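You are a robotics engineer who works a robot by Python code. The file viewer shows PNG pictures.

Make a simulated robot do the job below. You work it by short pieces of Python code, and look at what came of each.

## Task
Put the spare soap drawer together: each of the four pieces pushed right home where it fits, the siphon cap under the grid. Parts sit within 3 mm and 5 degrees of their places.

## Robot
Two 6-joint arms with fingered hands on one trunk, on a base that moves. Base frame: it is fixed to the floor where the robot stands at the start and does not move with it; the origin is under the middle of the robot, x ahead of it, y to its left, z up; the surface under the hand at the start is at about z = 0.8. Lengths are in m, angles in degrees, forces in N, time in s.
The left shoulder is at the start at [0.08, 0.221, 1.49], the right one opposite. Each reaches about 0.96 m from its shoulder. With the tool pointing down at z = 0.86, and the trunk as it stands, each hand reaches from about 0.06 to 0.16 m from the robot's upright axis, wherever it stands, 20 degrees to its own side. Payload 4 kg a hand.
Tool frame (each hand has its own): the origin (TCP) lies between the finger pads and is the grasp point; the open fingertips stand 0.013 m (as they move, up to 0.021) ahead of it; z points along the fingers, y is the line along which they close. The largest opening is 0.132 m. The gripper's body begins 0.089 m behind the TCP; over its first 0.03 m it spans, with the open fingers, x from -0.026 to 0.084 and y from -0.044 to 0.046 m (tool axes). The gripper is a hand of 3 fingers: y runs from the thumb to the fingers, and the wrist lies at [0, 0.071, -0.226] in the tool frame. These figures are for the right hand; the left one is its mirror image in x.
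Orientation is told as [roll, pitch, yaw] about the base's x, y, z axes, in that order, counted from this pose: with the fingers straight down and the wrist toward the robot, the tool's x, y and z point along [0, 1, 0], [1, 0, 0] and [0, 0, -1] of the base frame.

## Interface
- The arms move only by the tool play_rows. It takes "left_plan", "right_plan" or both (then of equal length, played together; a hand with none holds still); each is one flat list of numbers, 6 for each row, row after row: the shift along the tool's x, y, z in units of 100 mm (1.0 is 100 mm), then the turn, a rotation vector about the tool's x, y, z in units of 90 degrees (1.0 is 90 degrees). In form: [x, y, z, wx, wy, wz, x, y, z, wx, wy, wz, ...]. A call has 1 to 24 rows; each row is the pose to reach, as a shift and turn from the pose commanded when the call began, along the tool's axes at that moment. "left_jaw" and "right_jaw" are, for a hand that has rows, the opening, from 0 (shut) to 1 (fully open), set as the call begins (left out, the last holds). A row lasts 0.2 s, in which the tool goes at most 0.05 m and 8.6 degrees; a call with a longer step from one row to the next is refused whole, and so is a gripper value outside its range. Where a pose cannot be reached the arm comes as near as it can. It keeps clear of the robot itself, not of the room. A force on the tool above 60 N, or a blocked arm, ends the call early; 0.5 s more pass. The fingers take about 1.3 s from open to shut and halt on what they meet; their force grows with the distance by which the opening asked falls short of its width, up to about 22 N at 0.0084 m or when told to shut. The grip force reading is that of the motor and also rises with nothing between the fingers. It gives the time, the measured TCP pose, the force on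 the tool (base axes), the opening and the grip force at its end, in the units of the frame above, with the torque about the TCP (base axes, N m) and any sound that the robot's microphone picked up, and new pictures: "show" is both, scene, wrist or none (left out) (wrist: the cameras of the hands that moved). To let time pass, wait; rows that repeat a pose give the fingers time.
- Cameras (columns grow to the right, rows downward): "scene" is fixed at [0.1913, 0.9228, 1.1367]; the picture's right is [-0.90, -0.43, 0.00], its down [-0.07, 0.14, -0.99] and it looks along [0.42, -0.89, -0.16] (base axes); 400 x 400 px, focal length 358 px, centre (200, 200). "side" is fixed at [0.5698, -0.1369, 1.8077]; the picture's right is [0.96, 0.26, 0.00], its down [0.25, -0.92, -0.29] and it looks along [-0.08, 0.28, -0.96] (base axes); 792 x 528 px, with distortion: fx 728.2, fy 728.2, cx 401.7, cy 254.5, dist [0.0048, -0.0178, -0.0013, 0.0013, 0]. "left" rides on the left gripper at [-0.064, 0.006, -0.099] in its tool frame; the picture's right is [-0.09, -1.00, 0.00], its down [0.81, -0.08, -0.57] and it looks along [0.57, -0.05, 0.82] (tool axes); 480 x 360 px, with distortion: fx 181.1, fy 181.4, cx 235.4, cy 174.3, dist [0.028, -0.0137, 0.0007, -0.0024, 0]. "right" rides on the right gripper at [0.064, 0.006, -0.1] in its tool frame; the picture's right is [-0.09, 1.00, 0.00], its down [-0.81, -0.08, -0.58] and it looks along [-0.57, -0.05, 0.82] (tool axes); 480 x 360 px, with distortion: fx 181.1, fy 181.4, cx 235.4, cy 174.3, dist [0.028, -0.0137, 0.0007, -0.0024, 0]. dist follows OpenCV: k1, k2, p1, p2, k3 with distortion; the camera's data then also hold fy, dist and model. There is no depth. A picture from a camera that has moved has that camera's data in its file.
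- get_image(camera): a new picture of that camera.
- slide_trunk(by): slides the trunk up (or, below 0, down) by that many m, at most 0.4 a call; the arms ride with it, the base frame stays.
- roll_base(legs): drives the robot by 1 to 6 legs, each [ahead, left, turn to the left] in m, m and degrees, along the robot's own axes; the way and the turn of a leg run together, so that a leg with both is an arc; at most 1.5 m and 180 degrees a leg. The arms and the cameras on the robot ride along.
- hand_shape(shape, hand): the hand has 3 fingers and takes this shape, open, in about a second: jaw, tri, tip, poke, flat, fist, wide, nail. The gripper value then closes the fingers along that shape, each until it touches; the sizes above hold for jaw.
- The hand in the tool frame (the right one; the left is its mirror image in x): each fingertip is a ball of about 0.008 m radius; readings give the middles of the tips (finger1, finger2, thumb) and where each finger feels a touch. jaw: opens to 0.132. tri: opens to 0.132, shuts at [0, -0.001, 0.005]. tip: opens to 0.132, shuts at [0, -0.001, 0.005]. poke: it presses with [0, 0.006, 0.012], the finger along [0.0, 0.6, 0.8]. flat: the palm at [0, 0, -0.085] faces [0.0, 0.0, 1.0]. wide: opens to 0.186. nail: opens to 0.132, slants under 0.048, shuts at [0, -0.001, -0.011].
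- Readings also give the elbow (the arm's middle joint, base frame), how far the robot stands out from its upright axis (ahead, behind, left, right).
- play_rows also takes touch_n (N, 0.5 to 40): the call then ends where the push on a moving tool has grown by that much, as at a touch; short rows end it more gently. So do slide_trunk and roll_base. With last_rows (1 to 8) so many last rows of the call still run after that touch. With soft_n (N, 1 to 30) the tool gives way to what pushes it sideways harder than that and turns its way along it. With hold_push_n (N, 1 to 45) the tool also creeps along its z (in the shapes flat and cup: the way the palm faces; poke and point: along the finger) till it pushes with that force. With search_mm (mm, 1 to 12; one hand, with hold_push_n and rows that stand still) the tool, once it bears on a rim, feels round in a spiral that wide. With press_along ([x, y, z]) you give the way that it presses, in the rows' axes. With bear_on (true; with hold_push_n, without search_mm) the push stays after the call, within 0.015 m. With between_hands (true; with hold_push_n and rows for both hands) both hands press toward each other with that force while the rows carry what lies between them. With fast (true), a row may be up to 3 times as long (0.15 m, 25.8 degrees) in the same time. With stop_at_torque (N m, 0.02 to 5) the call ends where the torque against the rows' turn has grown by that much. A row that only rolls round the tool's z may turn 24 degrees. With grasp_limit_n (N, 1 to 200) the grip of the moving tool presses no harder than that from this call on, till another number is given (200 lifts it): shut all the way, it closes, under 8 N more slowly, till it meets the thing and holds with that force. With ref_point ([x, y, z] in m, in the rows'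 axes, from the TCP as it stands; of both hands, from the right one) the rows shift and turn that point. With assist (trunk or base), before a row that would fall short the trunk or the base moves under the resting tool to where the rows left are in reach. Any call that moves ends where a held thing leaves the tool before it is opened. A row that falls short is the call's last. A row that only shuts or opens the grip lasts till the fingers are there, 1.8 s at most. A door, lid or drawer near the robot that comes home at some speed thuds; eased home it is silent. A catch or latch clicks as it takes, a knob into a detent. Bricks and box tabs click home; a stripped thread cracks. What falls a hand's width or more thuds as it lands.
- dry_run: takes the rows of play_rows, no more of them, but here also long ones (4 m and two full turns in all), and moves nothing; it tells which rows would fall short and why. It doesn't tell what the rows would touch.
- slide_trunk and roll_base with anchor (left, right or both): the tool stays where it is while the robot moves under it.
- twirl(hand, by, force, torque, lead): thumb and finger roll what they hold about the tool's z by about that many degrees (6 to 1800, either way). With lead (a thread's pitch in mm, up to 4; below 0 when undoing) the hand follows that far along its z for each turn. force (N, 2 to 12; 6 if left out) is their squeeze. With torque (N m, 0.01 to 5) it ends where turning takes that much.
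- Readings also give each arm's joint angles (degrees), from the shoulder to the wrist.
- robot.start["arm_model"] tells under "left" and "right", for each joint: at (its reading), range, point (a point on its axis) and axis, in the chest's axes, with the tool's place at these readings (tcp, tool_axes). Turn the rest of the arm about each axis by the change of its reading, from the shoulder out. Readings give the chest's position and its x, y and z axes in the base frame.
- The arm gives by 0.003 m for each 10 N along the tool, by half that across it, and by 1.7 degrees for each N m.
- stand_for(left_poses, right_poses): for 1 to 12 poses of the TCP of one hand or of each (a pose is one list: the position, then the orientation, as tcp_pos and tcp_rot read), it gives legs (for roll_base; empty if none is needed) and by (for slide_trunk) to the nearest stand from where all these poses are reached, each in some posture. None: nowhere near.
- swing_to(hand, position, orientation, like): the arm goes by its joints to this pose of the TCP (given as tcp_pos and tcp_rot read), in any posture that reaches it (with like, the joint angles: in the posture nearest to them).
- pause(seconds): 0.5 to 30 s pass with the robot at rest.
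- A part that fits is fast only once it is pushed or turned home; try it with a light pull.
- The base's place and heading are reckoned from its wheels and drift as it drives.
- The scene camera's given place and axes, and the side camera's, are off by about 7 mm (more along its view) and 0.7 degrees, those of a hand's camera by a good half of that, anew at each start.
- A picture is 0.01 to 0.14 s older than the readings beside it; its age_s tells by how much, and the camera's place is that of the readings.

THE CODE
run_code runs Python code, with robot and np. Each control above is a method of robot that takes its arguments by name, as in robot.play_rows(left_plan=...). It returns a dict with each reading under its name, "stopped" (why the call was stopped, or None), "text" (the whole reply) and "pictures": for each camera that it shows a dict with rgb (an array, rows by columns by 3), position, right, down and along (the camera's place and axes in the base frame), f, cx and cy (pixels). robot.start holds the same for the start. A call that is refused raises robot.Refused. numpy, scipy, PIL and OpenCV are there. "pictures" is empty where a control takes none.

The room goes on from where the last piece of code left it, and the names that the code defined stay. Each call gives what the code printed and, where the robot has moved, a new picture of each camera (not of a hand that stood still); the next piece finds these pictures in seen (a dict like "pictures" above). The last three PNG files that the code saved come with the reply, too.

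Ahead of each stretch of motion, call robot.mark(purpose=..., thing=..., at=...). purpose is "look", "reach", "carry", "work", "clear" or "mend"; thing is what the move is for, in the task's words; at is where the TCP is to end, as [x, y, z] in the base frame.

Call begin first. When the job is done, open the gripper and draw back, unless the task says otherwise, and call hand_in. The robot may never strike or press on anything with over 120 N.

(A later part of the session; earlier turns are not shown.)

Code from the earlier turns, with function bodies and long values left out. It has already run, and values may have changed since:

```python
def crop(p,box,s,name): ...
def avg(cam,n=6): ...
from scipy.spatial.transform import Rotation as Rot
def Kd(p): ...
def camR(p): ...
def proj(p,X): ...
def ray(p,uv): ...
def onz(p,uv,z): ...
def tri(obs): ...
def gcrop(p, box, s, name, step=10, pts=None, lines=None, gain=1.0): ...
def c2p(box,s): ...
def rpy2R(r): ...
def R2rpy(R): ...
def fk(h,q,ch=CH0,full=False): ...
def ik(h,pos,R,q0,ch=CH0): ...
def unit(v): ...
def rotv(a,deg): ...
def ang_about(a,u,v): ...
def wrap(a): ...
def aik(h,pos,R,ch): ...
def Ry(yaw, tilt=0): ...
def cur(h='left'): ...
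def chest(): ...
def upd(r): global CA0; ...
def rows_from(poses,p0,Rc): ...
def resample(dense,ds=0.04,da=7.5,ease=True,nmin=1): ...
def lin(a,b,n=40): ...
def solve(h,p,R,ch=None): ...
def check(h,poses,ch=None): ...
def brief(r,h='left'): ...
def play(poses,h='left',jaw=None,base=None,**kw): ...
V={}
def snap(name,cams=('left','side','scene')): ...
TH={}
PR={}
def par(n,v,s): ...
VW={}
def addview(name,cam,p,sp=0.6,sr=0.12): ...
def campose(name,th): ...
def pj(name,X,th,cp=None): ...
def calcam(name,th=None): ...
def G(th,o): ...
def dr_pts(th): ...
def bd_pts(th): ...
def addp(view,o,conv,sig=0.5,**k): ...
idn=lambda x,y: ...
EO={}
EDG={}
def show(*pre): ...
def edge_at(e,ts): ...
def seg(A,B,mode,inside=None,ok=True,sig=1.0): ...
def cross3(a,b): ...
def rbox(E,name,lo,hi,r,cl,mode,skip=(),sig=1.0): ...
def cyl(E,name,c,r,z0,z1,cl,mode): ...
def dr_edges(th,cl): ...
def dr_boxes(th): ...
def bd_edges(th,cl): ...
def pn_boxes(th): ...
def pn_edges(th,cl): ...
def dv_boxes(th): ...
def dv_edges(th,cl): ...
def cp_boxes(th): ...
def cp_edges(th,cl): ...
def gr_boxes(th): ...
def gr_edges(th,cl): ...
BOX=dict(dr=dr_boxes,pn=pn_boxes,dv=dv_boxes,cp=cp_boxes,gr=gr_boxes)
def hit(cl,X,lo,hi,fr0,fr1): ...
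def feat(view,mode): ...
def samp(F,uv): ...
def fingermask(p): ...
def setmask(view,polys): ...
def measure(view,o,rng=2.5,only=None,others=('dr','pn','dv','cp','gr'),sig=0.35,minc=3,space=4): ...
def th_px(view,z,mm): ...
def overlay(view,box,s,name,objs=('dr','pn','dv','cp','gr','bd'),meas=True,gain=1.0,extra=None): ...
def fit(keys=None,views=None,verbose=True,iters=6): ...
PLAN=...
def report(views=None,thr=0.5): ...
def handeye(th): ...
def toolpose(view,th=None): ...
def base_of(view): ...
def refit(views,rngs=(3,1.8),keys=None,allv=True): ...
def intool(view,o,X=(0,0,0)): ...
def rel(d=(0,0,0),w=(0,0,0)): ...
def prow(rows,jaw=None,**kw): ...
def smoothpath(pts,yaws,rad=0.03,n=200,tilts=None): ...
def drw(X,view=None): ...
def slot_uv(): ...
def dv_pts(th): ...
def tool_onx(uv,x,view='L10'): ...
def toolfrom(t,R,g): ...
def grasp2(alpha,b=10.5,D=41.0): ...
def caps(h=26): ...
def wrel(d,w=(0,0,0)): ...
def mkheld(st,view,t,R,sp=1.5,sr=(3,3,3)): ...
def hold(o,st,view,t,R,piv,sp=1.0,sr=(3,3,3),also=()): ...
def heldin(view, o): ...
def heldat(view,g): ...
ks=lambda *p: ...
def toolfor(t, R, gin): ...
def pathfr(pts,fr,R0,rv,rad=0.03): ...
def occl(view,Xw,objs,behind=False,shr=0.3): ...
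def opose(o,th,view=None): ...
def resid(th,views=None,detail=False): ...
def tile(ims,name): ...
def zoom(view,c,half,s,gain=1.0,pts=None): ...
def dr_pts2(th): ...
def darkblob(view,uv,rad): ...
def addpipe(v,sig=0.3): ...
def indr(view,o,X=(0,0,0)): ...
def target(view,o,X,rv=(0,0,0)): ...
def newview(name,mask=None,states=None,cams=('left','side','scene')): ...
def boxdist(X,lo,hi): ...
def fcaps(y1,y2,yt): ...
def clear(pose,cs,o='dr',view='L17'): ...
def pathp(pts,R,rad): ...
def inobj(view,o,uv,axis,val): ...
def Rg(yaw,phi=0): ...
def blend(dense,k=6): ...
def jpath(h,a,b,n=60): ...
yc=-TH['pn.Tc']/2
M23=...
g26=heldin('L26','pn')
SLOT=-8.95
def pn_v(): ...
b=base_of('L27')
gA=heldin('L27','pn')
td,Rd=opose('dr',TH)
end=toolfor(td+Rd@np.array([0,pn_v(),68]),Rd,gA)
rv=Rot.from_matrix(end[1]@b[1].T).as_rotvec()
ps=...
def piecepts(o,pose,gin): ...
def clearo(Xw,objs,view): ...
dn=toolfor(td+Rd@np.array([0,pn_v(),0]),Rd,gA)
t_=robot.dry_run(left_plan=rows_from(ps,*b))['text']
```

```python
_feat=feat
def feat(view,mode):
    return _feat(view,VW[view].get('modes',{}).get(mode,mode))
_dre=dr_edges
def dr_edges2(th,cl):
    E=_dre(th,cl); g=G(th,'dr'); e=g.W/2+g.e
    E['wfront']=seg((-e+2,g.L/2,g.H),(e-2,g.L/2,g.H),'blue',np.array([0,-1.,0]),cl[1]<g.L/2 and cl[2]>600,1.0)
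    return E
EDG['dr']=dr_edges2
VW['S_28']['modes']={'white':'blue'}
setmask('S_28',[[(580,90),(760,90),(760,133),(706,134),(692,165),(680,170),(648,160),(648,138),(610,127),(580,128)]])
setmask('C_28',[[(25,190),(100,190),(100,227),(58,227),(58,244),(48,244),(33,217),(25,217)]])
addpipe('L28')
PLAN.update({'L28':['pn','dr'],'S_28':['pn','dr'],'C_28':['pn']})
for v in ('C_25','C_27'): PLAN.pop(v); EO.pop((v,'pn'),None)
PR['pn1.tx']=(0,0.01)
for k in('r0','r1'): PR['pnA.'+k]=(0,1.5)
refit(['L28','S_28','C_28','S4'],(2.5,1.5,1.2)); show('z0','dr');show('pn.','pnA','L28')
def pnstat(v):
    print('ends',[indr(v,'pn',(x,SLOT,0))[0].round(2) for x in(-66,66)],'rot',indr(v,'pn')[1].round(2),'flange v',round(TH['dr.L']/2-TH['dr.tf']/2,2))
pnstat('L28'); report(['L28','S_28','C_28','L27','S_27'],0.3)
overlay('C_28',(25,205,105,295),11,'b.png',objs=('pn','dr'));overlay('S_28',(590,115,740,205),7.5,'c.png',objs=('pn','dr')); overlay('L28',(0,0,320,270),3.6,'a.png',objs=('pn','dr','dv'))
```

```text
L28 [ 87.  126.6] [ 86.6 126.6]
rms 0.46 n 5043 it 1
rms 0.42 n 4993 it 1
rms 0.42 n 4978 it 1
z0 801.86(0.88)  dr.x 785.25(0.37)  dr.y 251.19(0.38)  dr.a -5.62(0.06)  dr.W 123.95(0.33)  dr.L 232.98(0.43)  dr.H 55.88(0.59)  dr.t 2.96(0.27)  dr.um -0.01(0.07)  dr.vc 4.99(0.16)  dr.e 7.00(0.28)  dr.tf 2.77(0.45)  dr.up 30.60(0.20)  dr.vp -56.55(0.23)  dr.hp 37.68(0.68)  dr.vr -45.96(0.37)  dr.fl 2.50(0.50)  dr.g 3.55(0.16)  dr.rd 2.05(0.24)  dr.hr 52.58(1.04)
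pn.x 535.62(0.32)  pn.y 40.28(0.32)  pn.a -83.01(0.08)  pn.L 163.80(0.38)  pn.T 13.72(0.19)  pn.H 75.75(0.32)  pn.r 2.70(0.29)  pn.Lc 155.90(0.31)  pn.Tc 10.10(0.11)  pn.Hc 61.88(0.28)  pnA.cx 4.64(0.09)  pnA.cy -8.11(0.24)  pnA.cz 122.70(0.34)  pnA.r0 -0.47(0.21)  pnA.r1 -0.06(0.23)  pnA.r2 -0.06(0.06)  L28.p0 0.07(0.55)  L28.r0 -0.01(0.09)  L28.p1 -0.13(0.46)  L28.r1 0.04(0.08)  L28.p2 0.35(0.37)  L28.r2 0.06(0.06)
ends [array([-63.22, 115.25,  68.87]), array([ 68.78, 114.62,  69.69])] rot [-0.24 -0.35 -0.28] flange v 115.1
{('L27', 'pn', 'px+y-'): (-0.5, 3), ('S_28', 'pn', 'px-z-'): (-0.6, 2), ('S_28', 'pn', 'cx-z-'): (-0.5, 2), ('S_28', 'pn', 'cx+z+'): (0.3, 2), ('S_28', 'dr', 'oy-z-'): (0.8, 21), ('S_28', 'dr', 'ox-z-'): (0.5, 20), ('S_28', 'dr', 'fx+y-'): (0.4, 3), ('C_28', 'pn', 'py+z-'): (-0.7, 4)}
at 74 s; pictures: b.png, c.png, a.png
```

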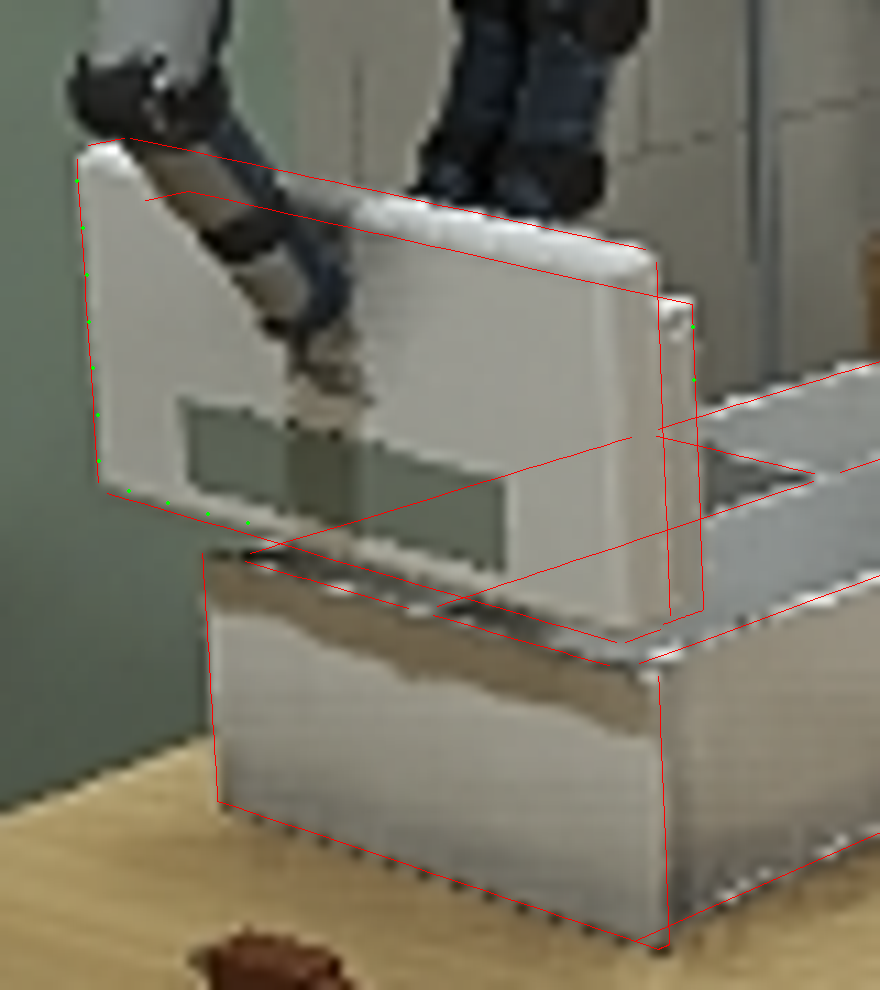

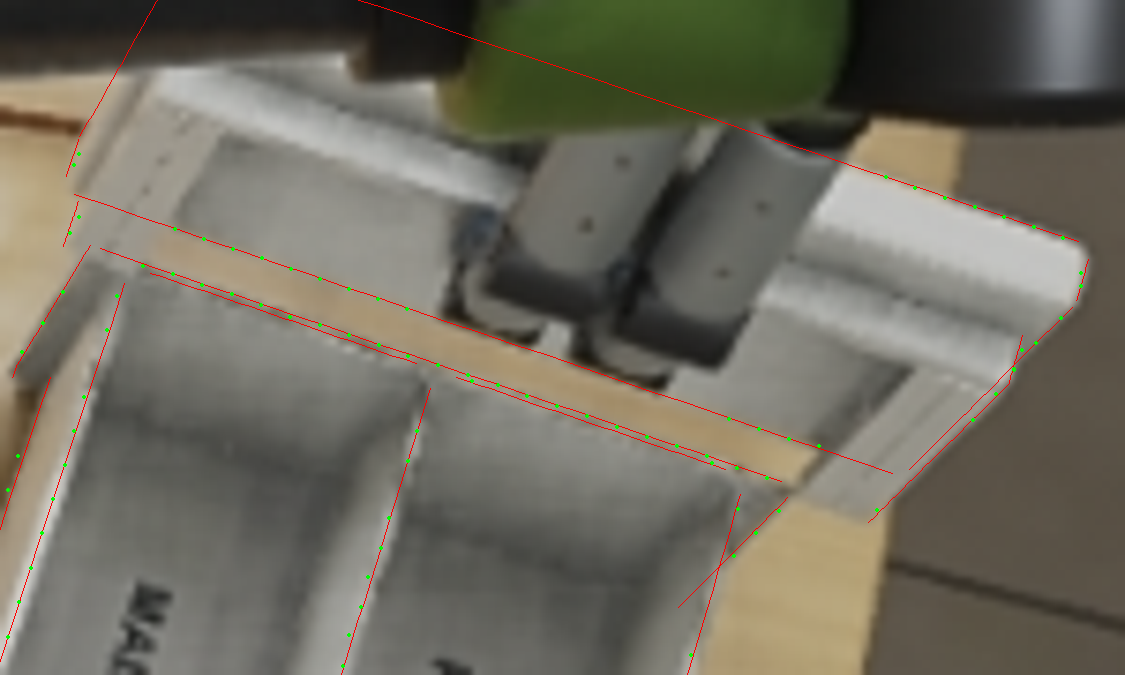

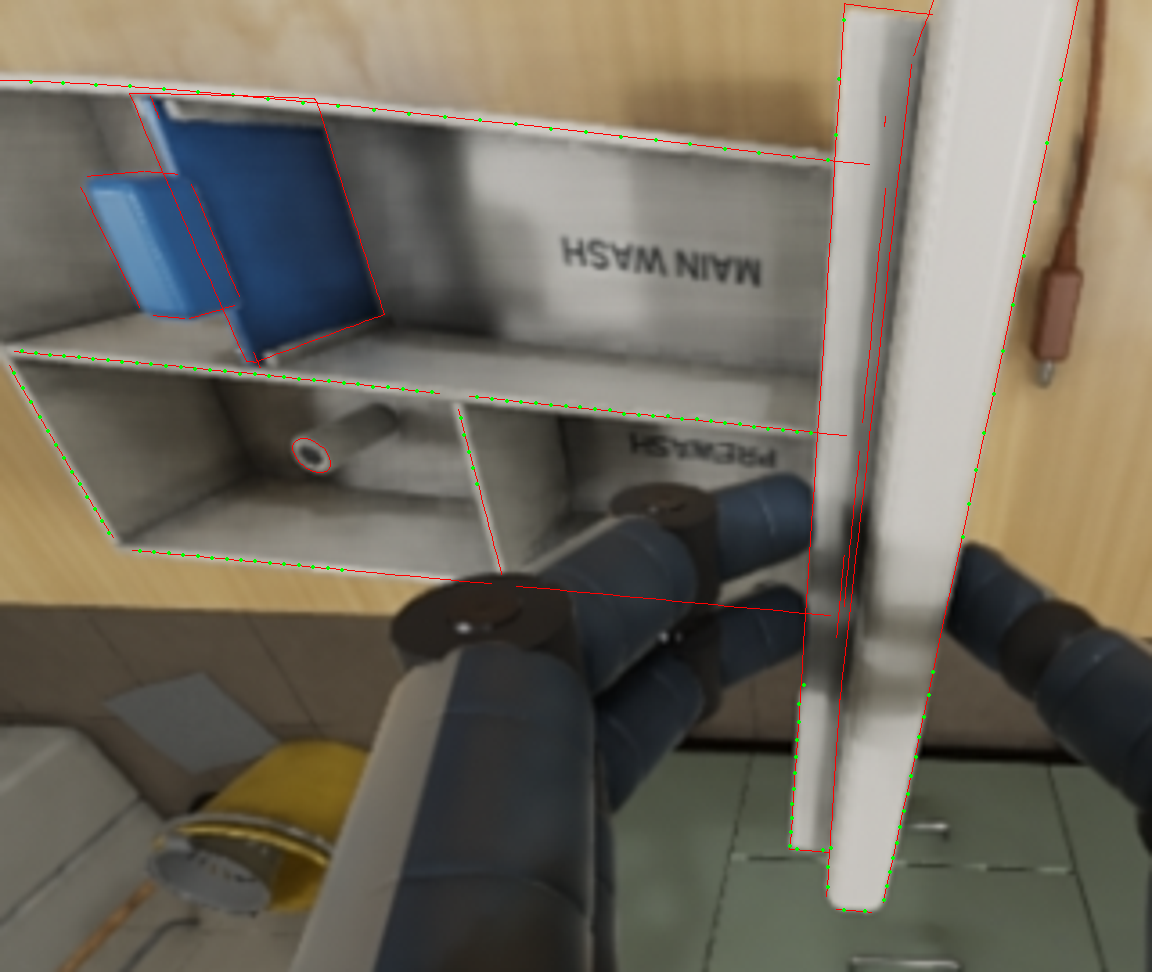

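```python
b=base_of('L28'); g=target('L28','pn',(0,pn_v(),58.5))
ps=resample(lin(b,g),ds=0.004,nmin=3)
r=play(ps,base=b,touch_n=2.5); newview('29',M23)
VW['S_29']['modes']={'white':'blue'}
setmask('S_29',[[(580,90),(760,90),(760,140),(704,140),(690,170),(678,176),(644,165),(644,144),(608,133),(580,134)]])
setmask('C_29',[[(25,190),(100,190),(100,232),(58,232),(58,249),(48,249),(33,222),(25,222)]])
addpipe('L29'); PLAN.update({'L29':['pn','dr'],'S_29':['pn'],'C_29':['pn']})
refit(['L29','S_29','C_29'],(2.5,1.5),ks('L29.','L28.','pnA.','L27.'))
pnstat('L28'); pnstat('L29')
overlay('C_29',(25,205,105,295),11,'b.png',objs=('pn','dr'));overlay('S_29',(585,120,735,210),7.5,'c.png',objs=('pn','dr')); gcrop(V['29']['side'],(585,120,735,210),7.5,'a.png')
```

```text
t 75.2 pos [0.7932, 0.3687, 0.9248] rot [0.1, -1.9, -95.1] F [0.1, 0.3, -1.1] M [-0.01, -0.02, 0.02] gap 0.0193 grip 7.6 
 q [14.6, 52.7, 0.0, 47.2, -35.6, -85.8, -111.6] chest [0.0666, -0.084, 1.3308] stopped None
  > left_fingertips: [[-0.012, 0.0174, 0.005], [0.0112, 0.0167, 0.0046], [-0.0001, -0.02, 0.0039]]
  > left_touch: [[-0.0103, 0.0105, 0.0054], [0.0114, 0.0118, 0.0052], [0.0004, -0.0133, 0.0041]]
  > left joints allow a turn about the tool's z of: [50.0, -20.0]
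  > stops so far: 1
L29 [ 80.  131.7] [ 80.6 132.5]
rms 0.42 n 4889 it 1
rms 0.42 n 4898 it 1
ends [array([-63.23, 115.29,  68.87]), array([ 68.77, 114.64,  69.67])] rot [-0.22 -0.35 -0.28] flange v 115.1
ends [array([-67.17, 114.56,  60.31]), array([ 64.83, 114.9 ,  60.13])] rot [0.19 0.08 0.15] flange v 115.1
at 75 s; pictures: scene, left, side, b.png, c.png, a.png
```

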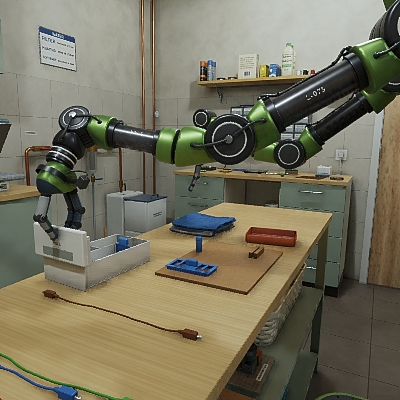

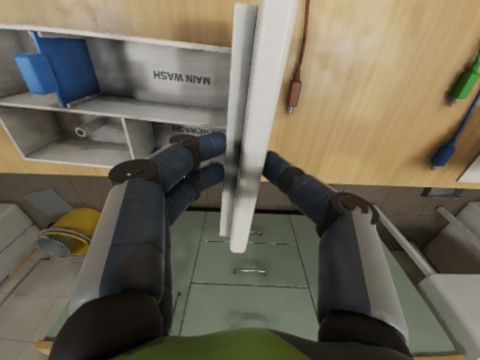

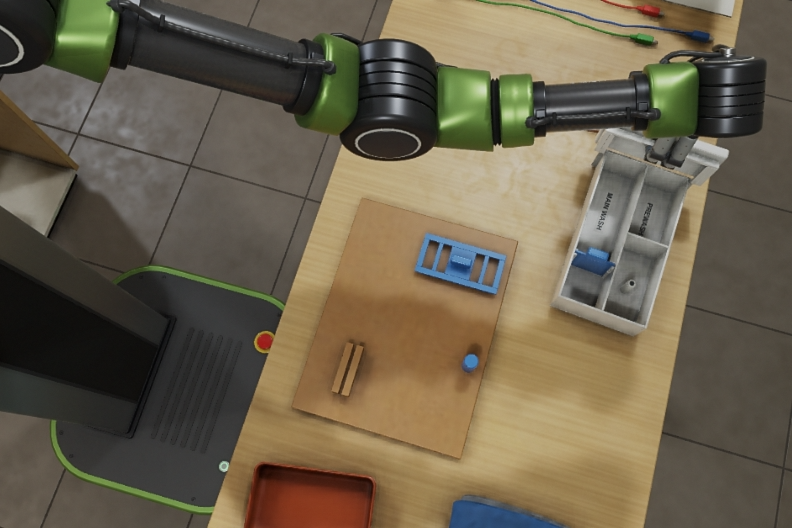

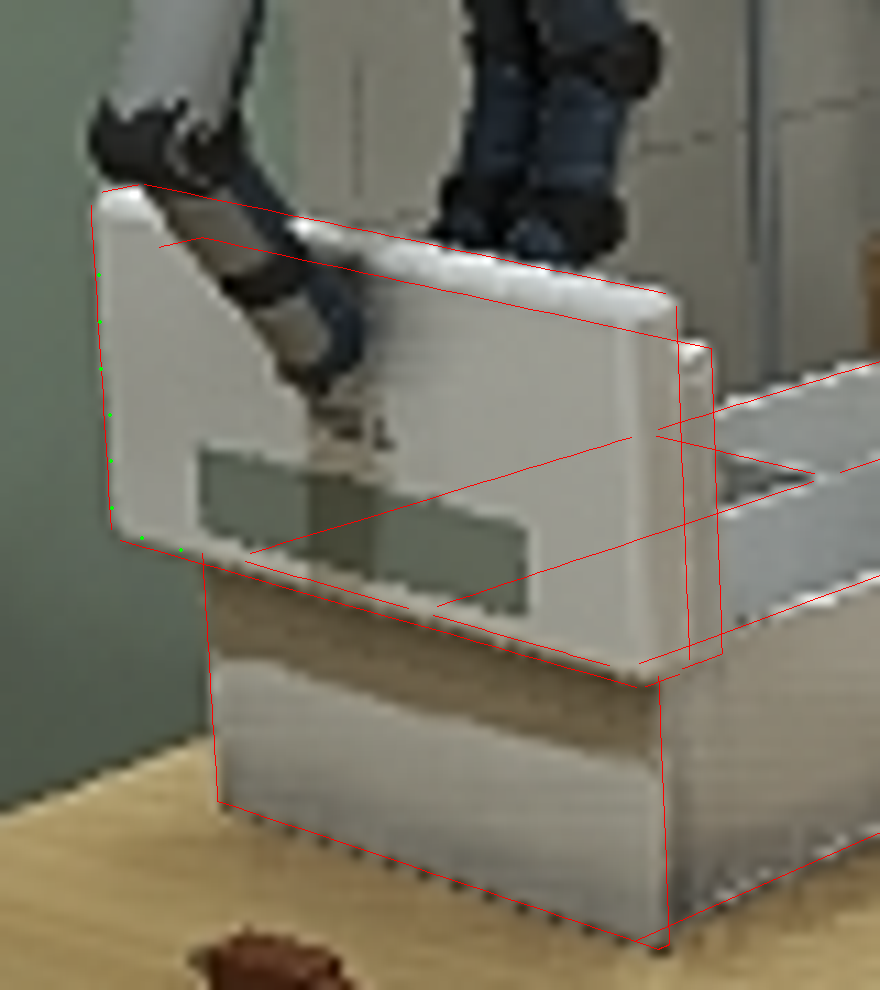

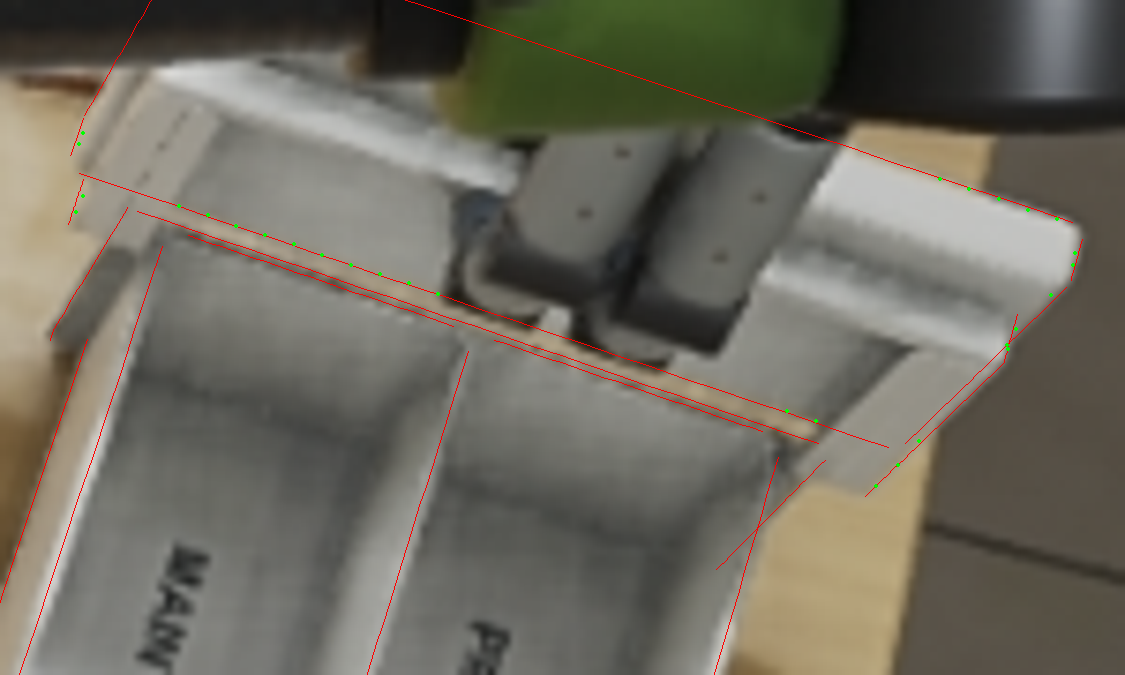

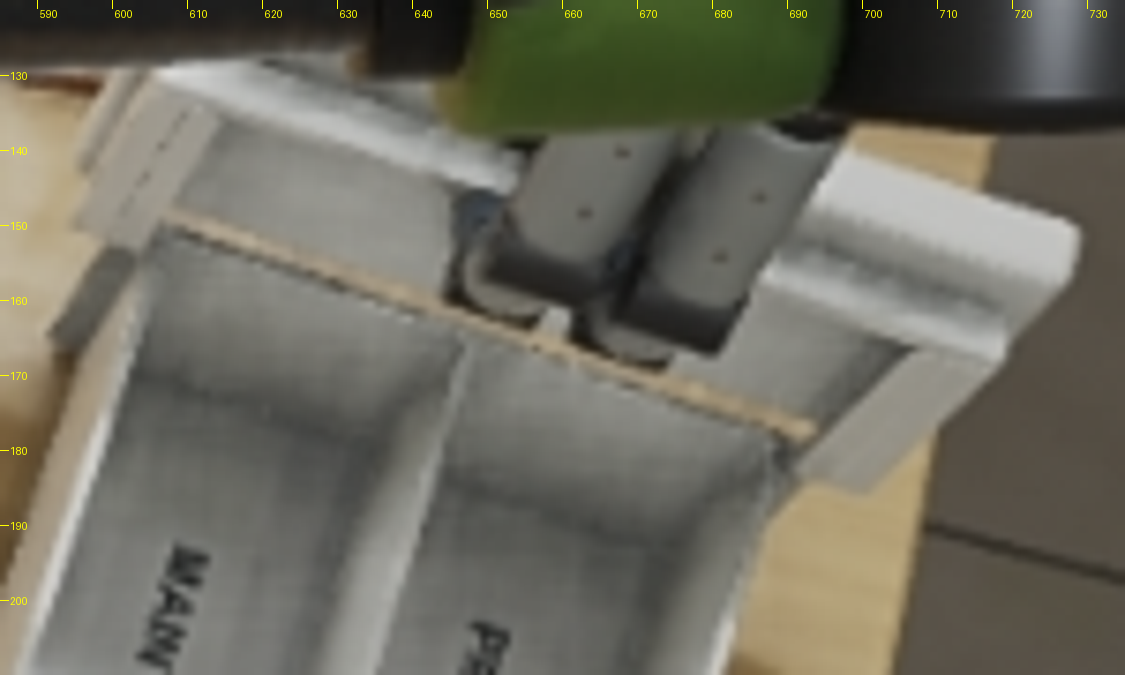

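```python
b=base_of('L29'); g1=target('L29','pn',(0,pn_v(),59)); g2=target('L29','pn',(0,pn_v(),49))
ps=[g1,g1]+resample(lin(g1,g2),ds=0.0015,ease=False)
r=play(ps,base=b,touch_n=2.2); newview('30',M23)
PLAN['L30']=['pn','dr']; addpipe('L30'); refit(['L30'],(2.5,1.5),ks('L30.'),False); pnstat('L30')
overlay('S_30',(580,125,730,215),7.5,'c.png',objs=('pn','dr'));  overlay('L30',(0,0,320,270),3.6,'a.png',objs=('pn','dr'))
```

```text
t 77.0 pos [0.7946, 0.3681, 0.9211] rot [0.1, -1.9, -95.1] F [0.1, 0.3, -0.3] M [0.05, 0.0, 0.01] gap 0.0193 grip 7.7 
 q [14.5, 52.9, 0.0, 46.3, -35.6, -85.2, -111.1] chest [0.0666, -0.084, 1.3308] stopped stopped in row 7 (left hand): the force on the tool changed by as much as was asked; the commanded pose now lies on the row's line, as far along as the tool got
  > left_fingertips: [[-0.012, 0.0174, 0.005], [0.0112, 0.0167, 0.0046], [-0.0001, -0.02, 0.0039]]
  > left_touch: [[-0.0107, 0.0107, 0.0044], [0.0119, 0.0108, 0.0047], [0.0005, -0.0129, 0.005]]
  > left joints allow a turn about the tool's z of: [50.0, -20.0]
  > stops so far: 1
  > stopped in row 7 (left hand): the force on the tool changed by as much as was asked; the commanded pose now lies on the row's line, as far along as the tool got
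L30 [ 79.1 132.4] [ 78.2 133.1]
rms 0.4 n 184 it 1
rms 0.39 n 180 it 1
ends [array([-66.27, 113.96,  56.43]), array([ 65.73, 114.35,  56.58])] rot [ 0.26 -0.06  0.17] flange v 115.1
at 77 s; pictures: scene, left, side, c.png, a.png
```

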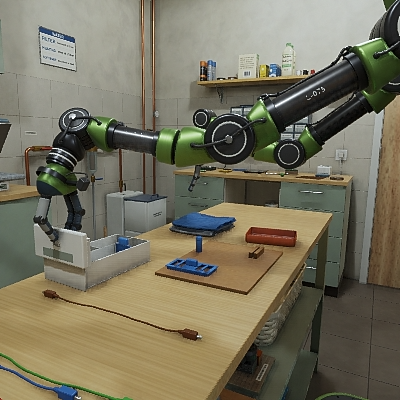

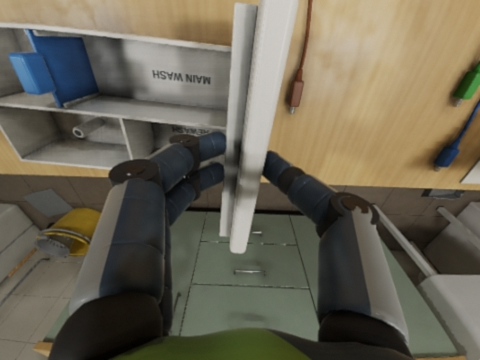

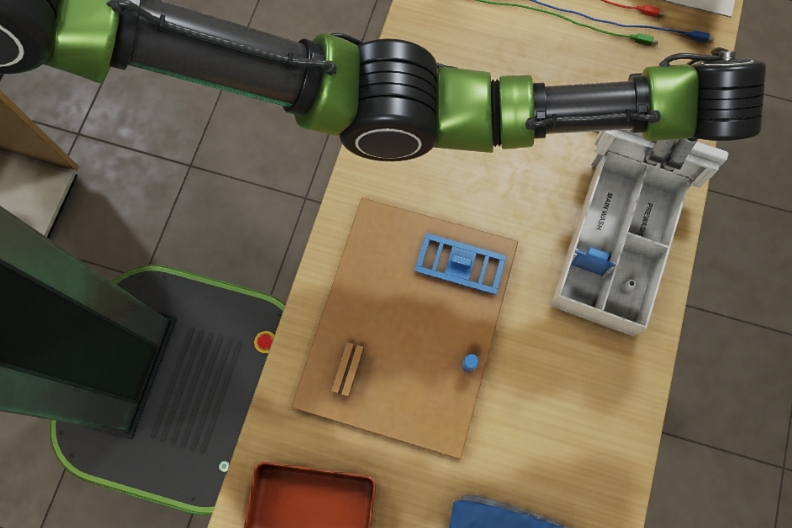

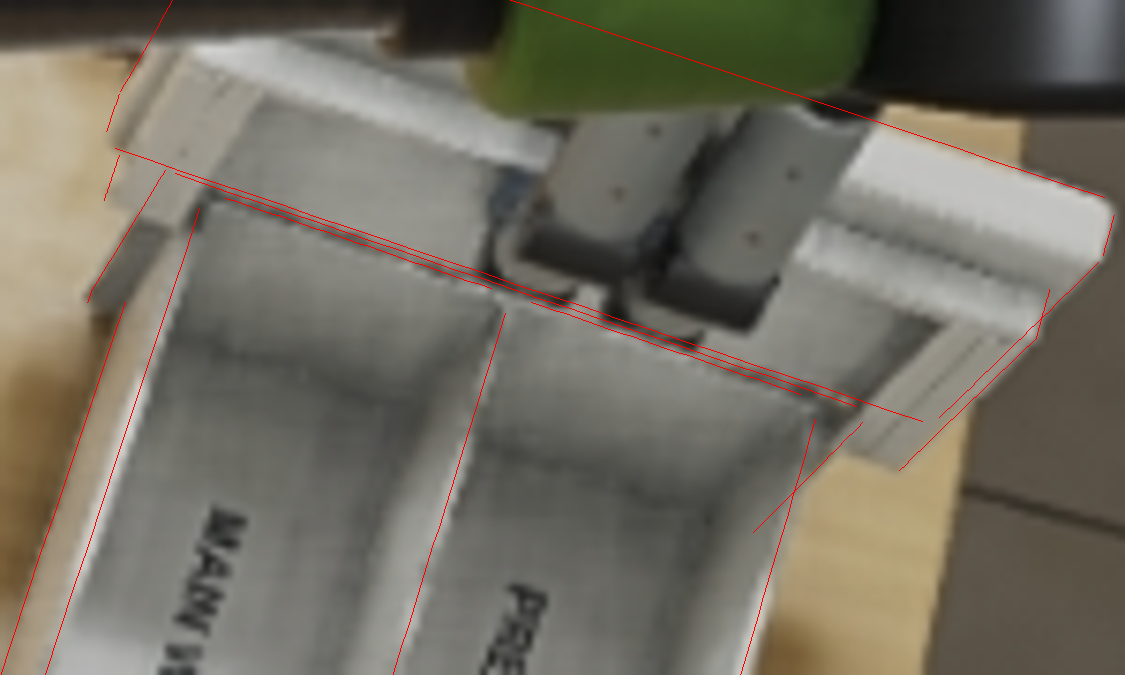

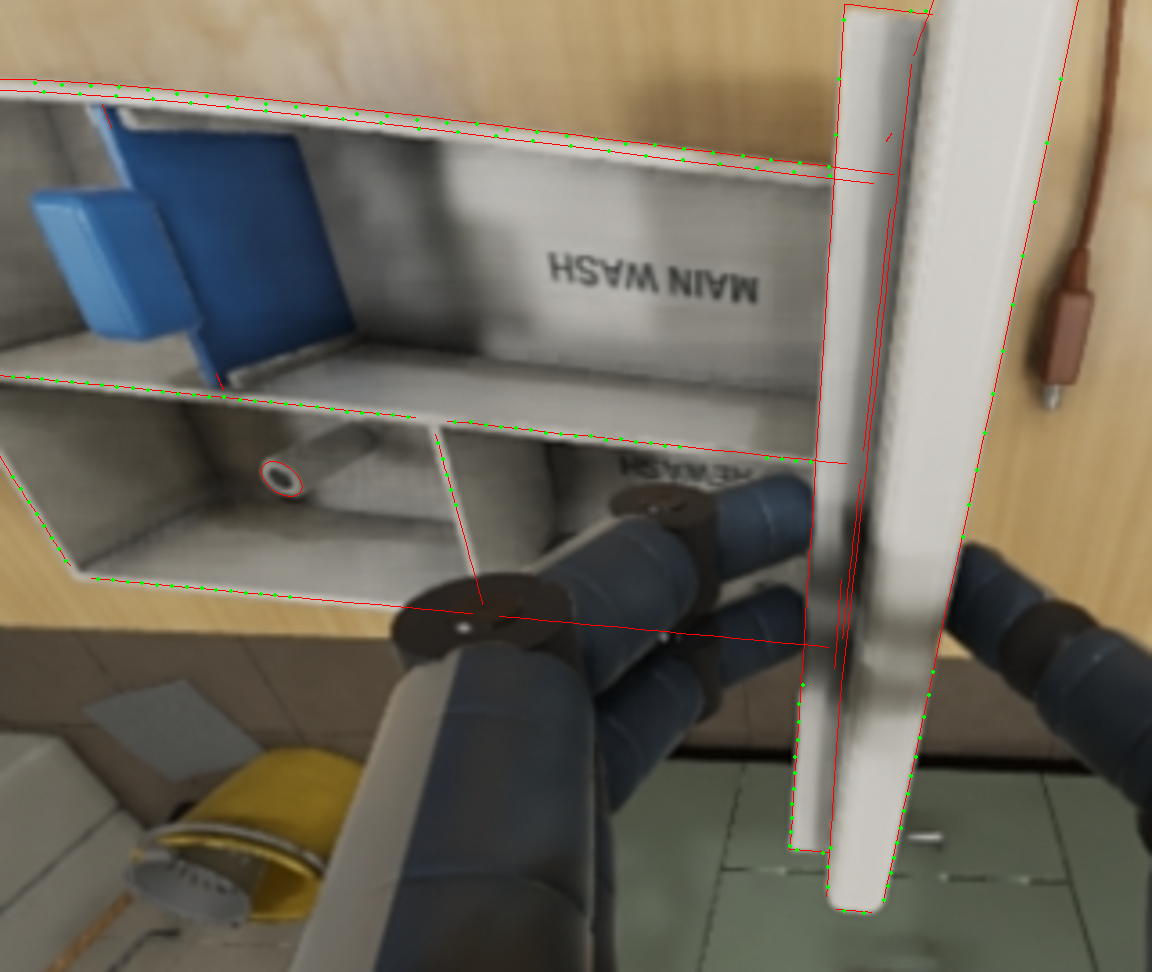

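```python
VW['S_30']['modes']={'white':'blue'}
setmask('S_30',[[(580,90),(760,90),(760,143),(704,143),(690,172),(678,178),(644,167),(644,146),(608,135),(580,136)],[(604,146),(696,174),(692,184),(600,154)]])
setmask('C_30',[[(25,190),(100,190),(100,234),(58,234),(58,251),(48,251),(33,224),(25,224)]])
PLAN.update({'S_30':['pn'],'C_30':['pn']}); refit(['L30','S_30','C_30'],(1.5,),ks('L30.'),False); pnstat('L30'); report(['L30','S_30','C_30'],0.3)
b=base_of('L30'); g1=target('L30','pn',(0,pn_v()+0.15,58)); g2=target('L30','pn',(0,pn_v()+0.15,48))
print((g1[0]-b[0])*1000)
ps=[(b[0]+[0,0,0.0015],b[1]),g1,g1]+resample(lin(g1,g2),ds=0.0012,ease=False)
r=play(ps,base=b,touch_n=2.5); newview('31',M23)
PLAN['L31']=['pn','dr']; addpipe('L31'); refit(['L31'],(2.5,1.5),ks('L31.'),False); pnstat('L31')
overlay('S_31',(580,125,730,215),7.5,'c.png',objs=('pn','dr'))
```

```text
rms 0.56 n 208 it 1
ends [array([-66.21, 113.89,  56.39]), array([ 65.79, 114.24,  56.6 ])] rot [ 0.27 -0.09  0.15] flange v 115.1
{('L30', 'pn', 'px+z+'): (0.4, 2), ('L30', 'pn', 'cx-z+'): (0.6, 2), ('L30', 'pn', 'cx+z+'): (0.4, 2), ('L30', 'dr', 'ox-z-'): (-0.6, 28), ('S_30', 'pn', 'px-z-'): (-0.9, 2), ('S_30', 'pn', 'cx-z-'): (-0.7, 2), ('S_30', 'pn', 'cx+z+'): (0.4, 2), ('C_30', 'pn', 'py+z-'): (-0.5, 2)}
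[0.4598 1.4547 1.4937]
t 79.8 pos [0.7952, 0.3708, 0.9124] rot [0.0, -2.5, -95.5] F [-0.9, 0.1, -1.0] M [0.0, 0.02, -0.03] gap 0.0193 grip 8.1 
 q [14.8, 53.0, 0.0, 44.7, -35.1, -83.7, -110.8] chest [0.0665, -0.084, 1.3308] stopped None
  > left_fingertips: [[-0.012, 0.0174, 0.005], [0.0112, 0.0167, 0.0046], [-0.0001, -0.02, 0.0039]]
  > left_touch: [[-0.0121, 0.0112, 0.0049], [0.0121, 0.0115, 0.0048], [0.001, -0.0135, 0.0043]]
  > left joints allow a turn about the tool's z of: [50.0, -20.0]
  > stops so far: 1
L31 [ 73.1 136.4] [ 72.5 136.7]
rms 0.34 n 170 it 1
rms 0.34 n 168 it 0
ends [array([-66.14, 115.49,  46.94]), array([ 65.86, 114.94,  46.93])] rot [-0.42  0.01 -0.24] flange v 115.1
at 80 s; pictures: scene, left, side, c.png
```

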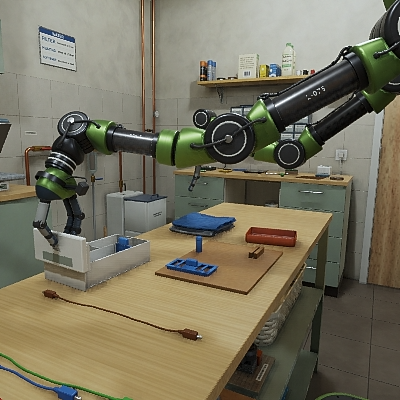

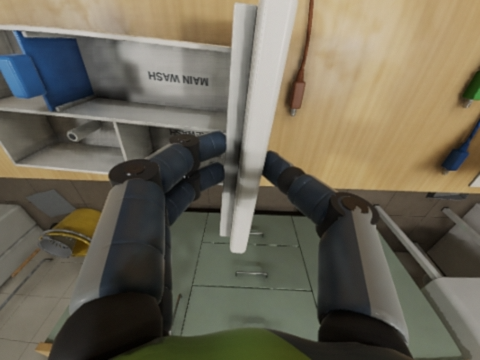

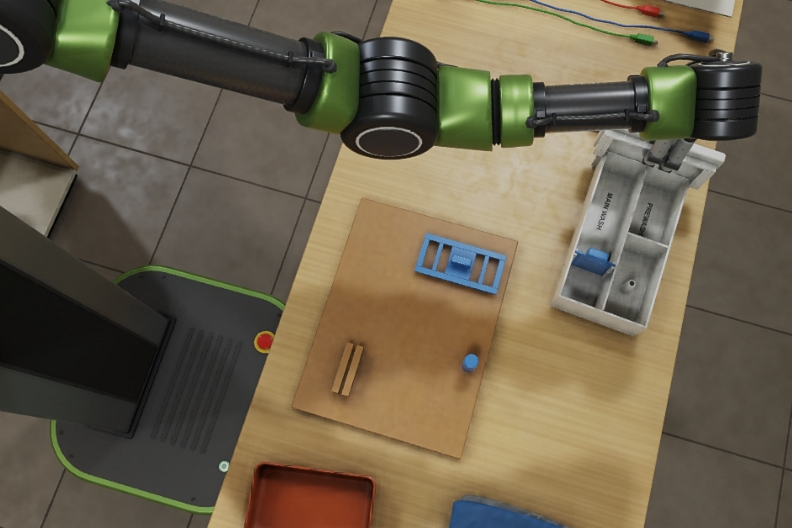

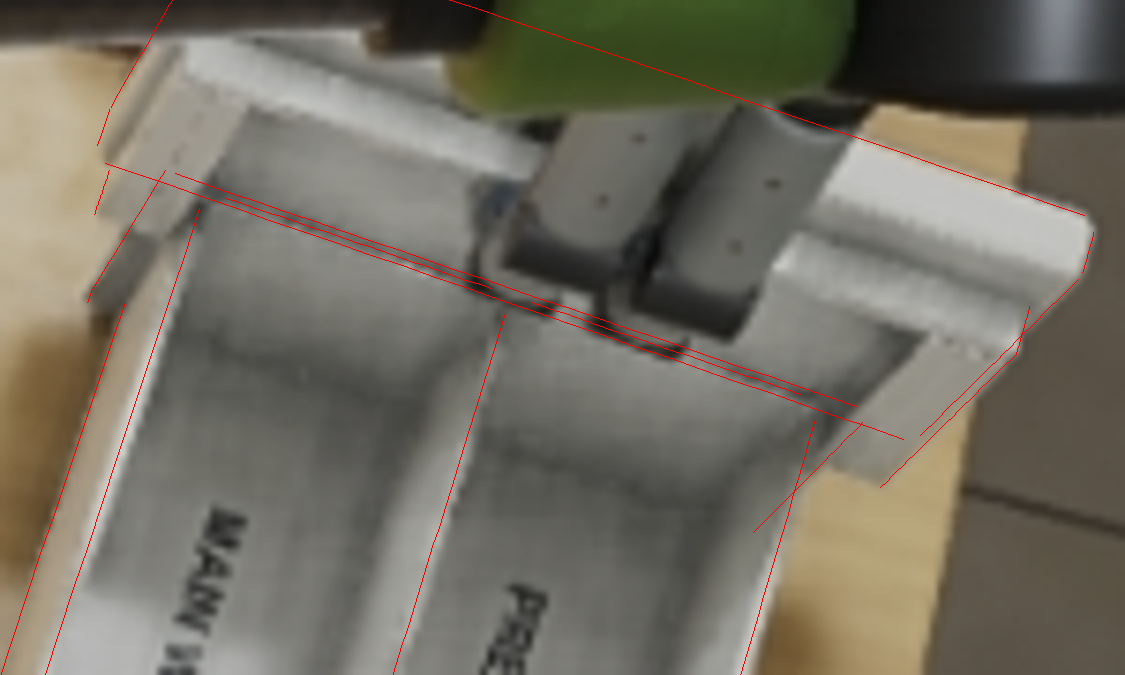

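```python
b=base_of('L31'); g1=target('L31','pn',(0,pn_v(),8)); g2=target('L31','pn',(0,pn_v(),-4))
ps=resample(lin(b,g1),ds=0.004,ease=False)+resample(lin(g1,g2),ds=0.0012,ease=False)
print(len(ps),solve('left',*g2)); t_=robot.dry_run(left_plan=rows_from(ps,*b))['text']; print(t_)
if 'every row' in t_:
    r=play(ps,base=b,touch_n=6); newview('32',M23)
    PLAN['L32']=['pn','dr']; refit(['L32'],(2.5,1.5),ks('L32.'),False); pnstat('L32')
    overlay('S_32',(570,130,720,220),7.5,'c.png',objs=('pn','dr')); overlay('C_32',(25,215,105,305),11,'b.png',objs=('pn','dr')); overlay('L32',(0,0,320,270),3.6,'a.png',objs=('pn','dr'))
```

```text
20 (array([  14.5399,   56.8894,    0.    ,   27.9601,  -36.9706,  -73.6622, -102.8787]), np.float64(25.960082388468493), np.float64(0.006863600443188345))
every row is in reach
left fingertips at the last pose, as now bent (base frame): [[0.781, 0.353, 0.857], [0.805, 0.351, 0.857], [0.797, 0.389, 0.856]]
t 84.2 pos [0.7948, 0.3685, 0.8644] rot [-0.2, -1.9, -95.5] F [0.3, 0.5, 4.0] M [0.04, -0.01, 0.02] gap 0.0193 grip 7.4 
 q [14.6, 54.5, 0.0, 33.4, -36.6, -76.0, -104.9] chest [0.0655, -0.0842, 1.3305] stopped None
  > left_fingertips: [[-0.012, 0.0174, 0.005], [0.0112, 0.0167, 0.0046], [-0.0001, -0.02, 0.0039]]
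  > left_touch: [[-0.0108, 0.0112, 0.0039], [0.0116, 0.0103, 0.0055], [-0.0002, -0.013, 0.0045]]
  > left joints allow a turn about the tool's z of: [50.0, -10.0]
  > heard: snap
  > stops so far: 1
rms 0.9 n 121 it 1
rms 0.63 n 124 it 1
ends [array([-66.62, 115.75,  -0.57]), array([ 65.37, 115.29,  -1.35])] rot [ 0.04  0.34 -0.2 ] flange v 115.1
at 84 s; pictures: scene, left, side, c.png, b.png, a.png
```

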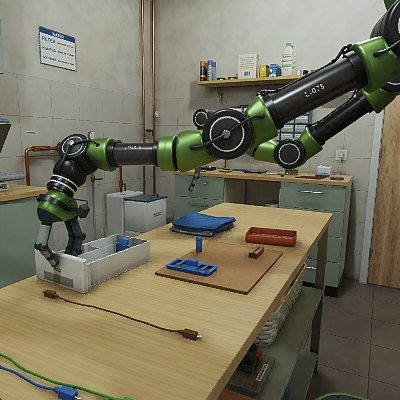

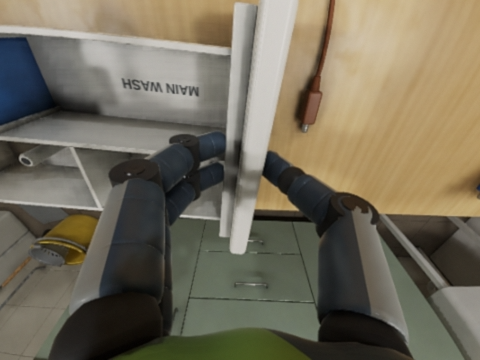

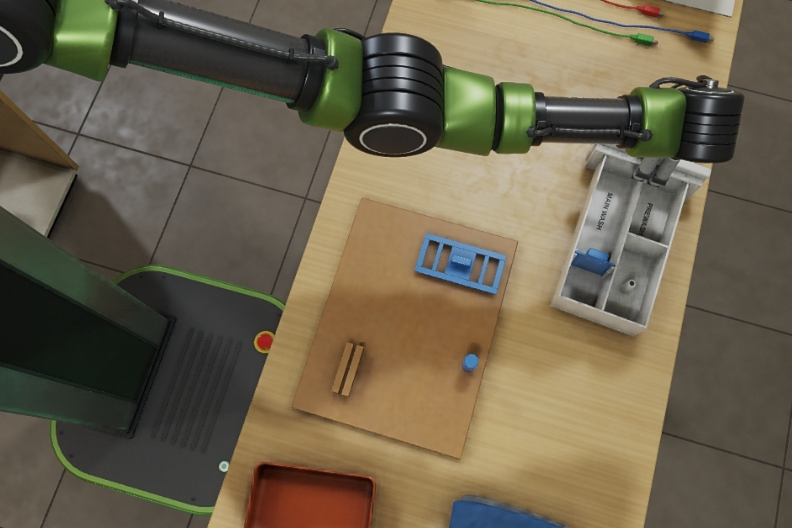

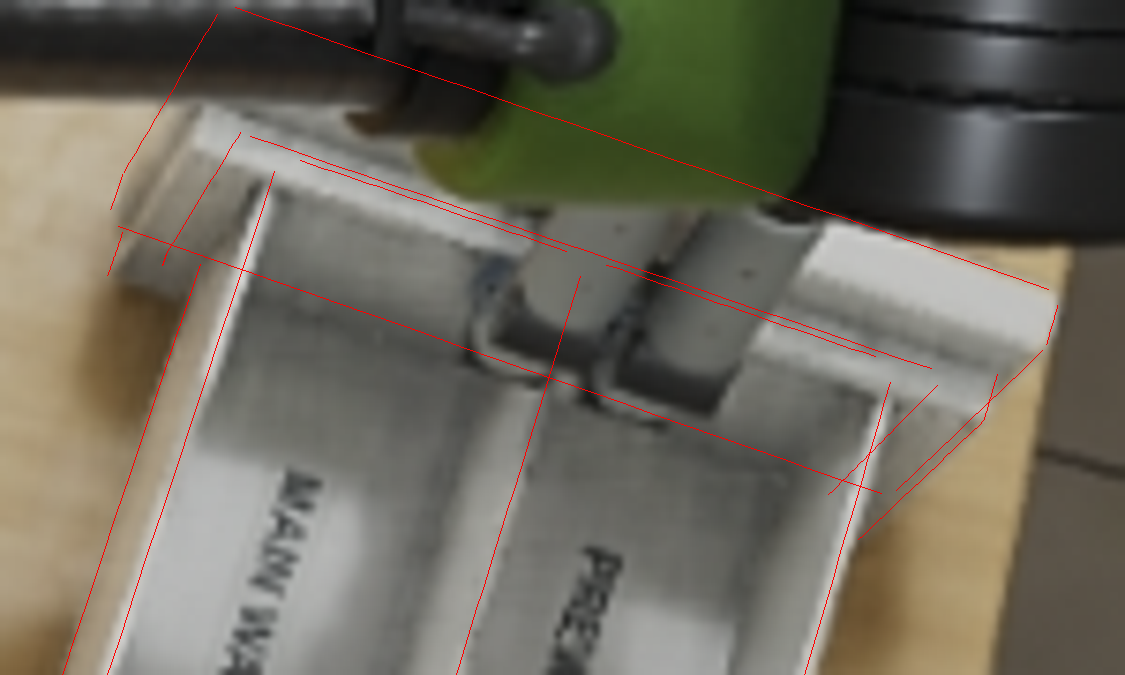

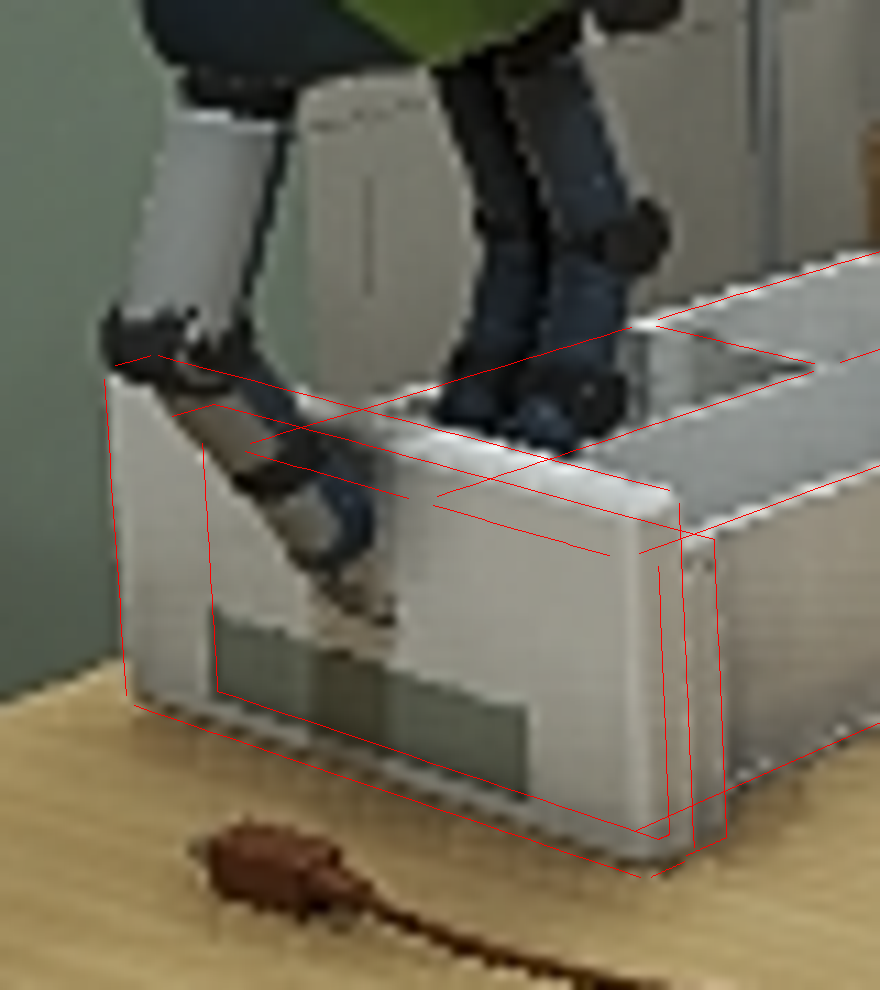

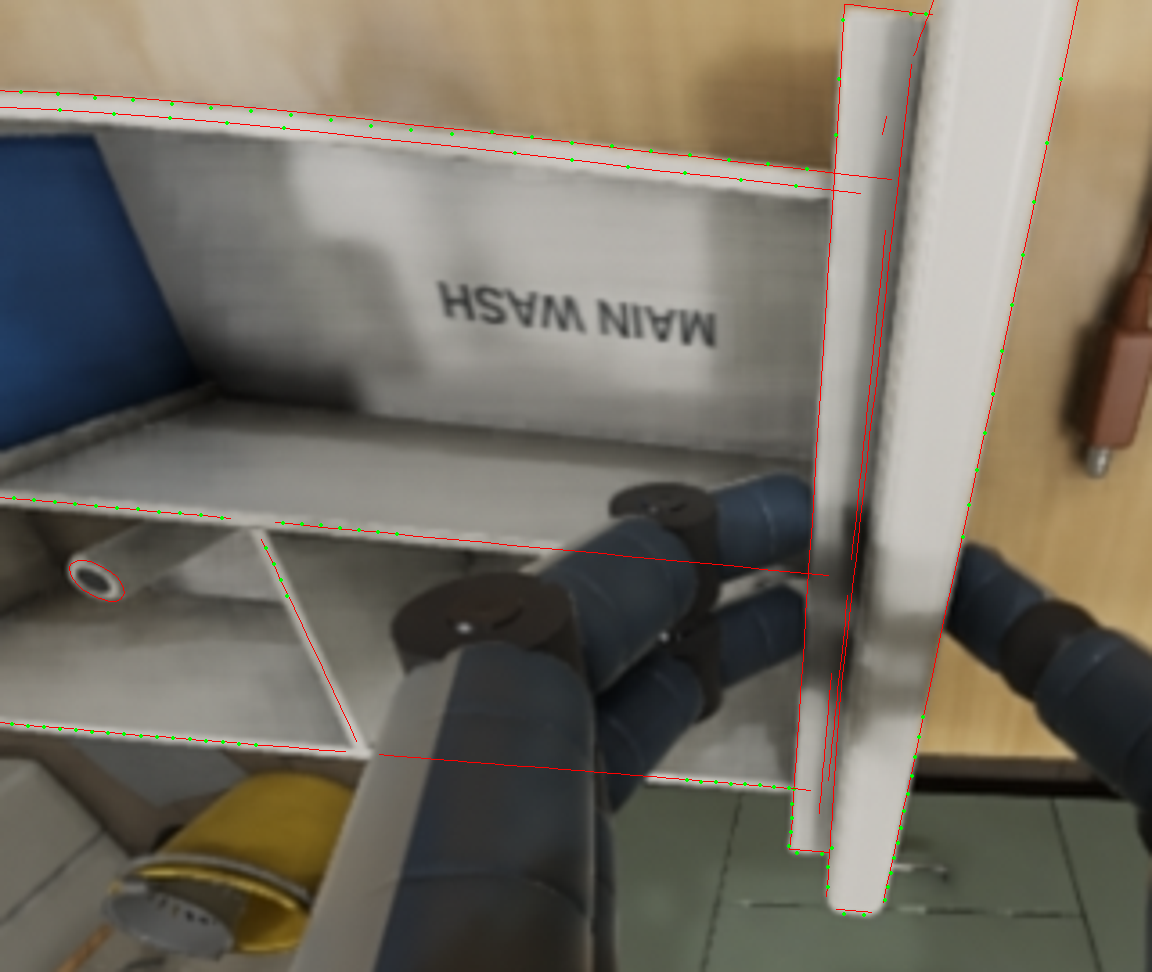

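```python
robot.mark(purpose="work",thing="front panel, light pull to check the snap",at=[0.795,0.3685,0.869])
r=prow([wrel((0,0,z)) for z in(2,4,6,7.5,7.5,7.5,7.5)]); newview('33',M23)
tile([overlay(v,(60,0,300,260),2.4,None,objs=()) for v in('L32','L33')],'a.png'); tile([overlay(v,(25,225,105,305),7,None,objs=()) for v in('C_32','C_33')],'b.png')
for k in('19','20','21'): print(k,[l for l in V[k]['r']['text'].split('\n') if 'heard' in l])
```

```text
t 86.3 pos [0.794, 0.3695, 0.8677] rot [-0.3, -2.0, -95.5] F [0.4, -0.7, -1.5] M [0.03, -0.02, -0.02] gap 0.0189 grip 7.7 
 q [14.6, 53.7, 0.0, 35.9, -36.4, -77.4, -106.0] chest [0.0669, -0.0832, 1.3311] stopped None
  > left_mean force: [0.04, -0.17, -2.02]
  > left_fingertips: [[-0.0119, 0.0175, 0.0057], [0.0117, 0.0169, 0.0061], [-0.0001, -0.02, 0.0039]]
  > left_touch: [[-0.0122, 0.0111, 0.0053], [0.0123, 0.0107, 0.005], [0.0004, -0.0131, 0.0041]]
  > left joints allow a turn about the tool's z of: [50.0, -10.0]
  > stops so far: 1
19 []
20 []
21 []
at 86 s; pictures: scene, left, side, a.png, b.png
```

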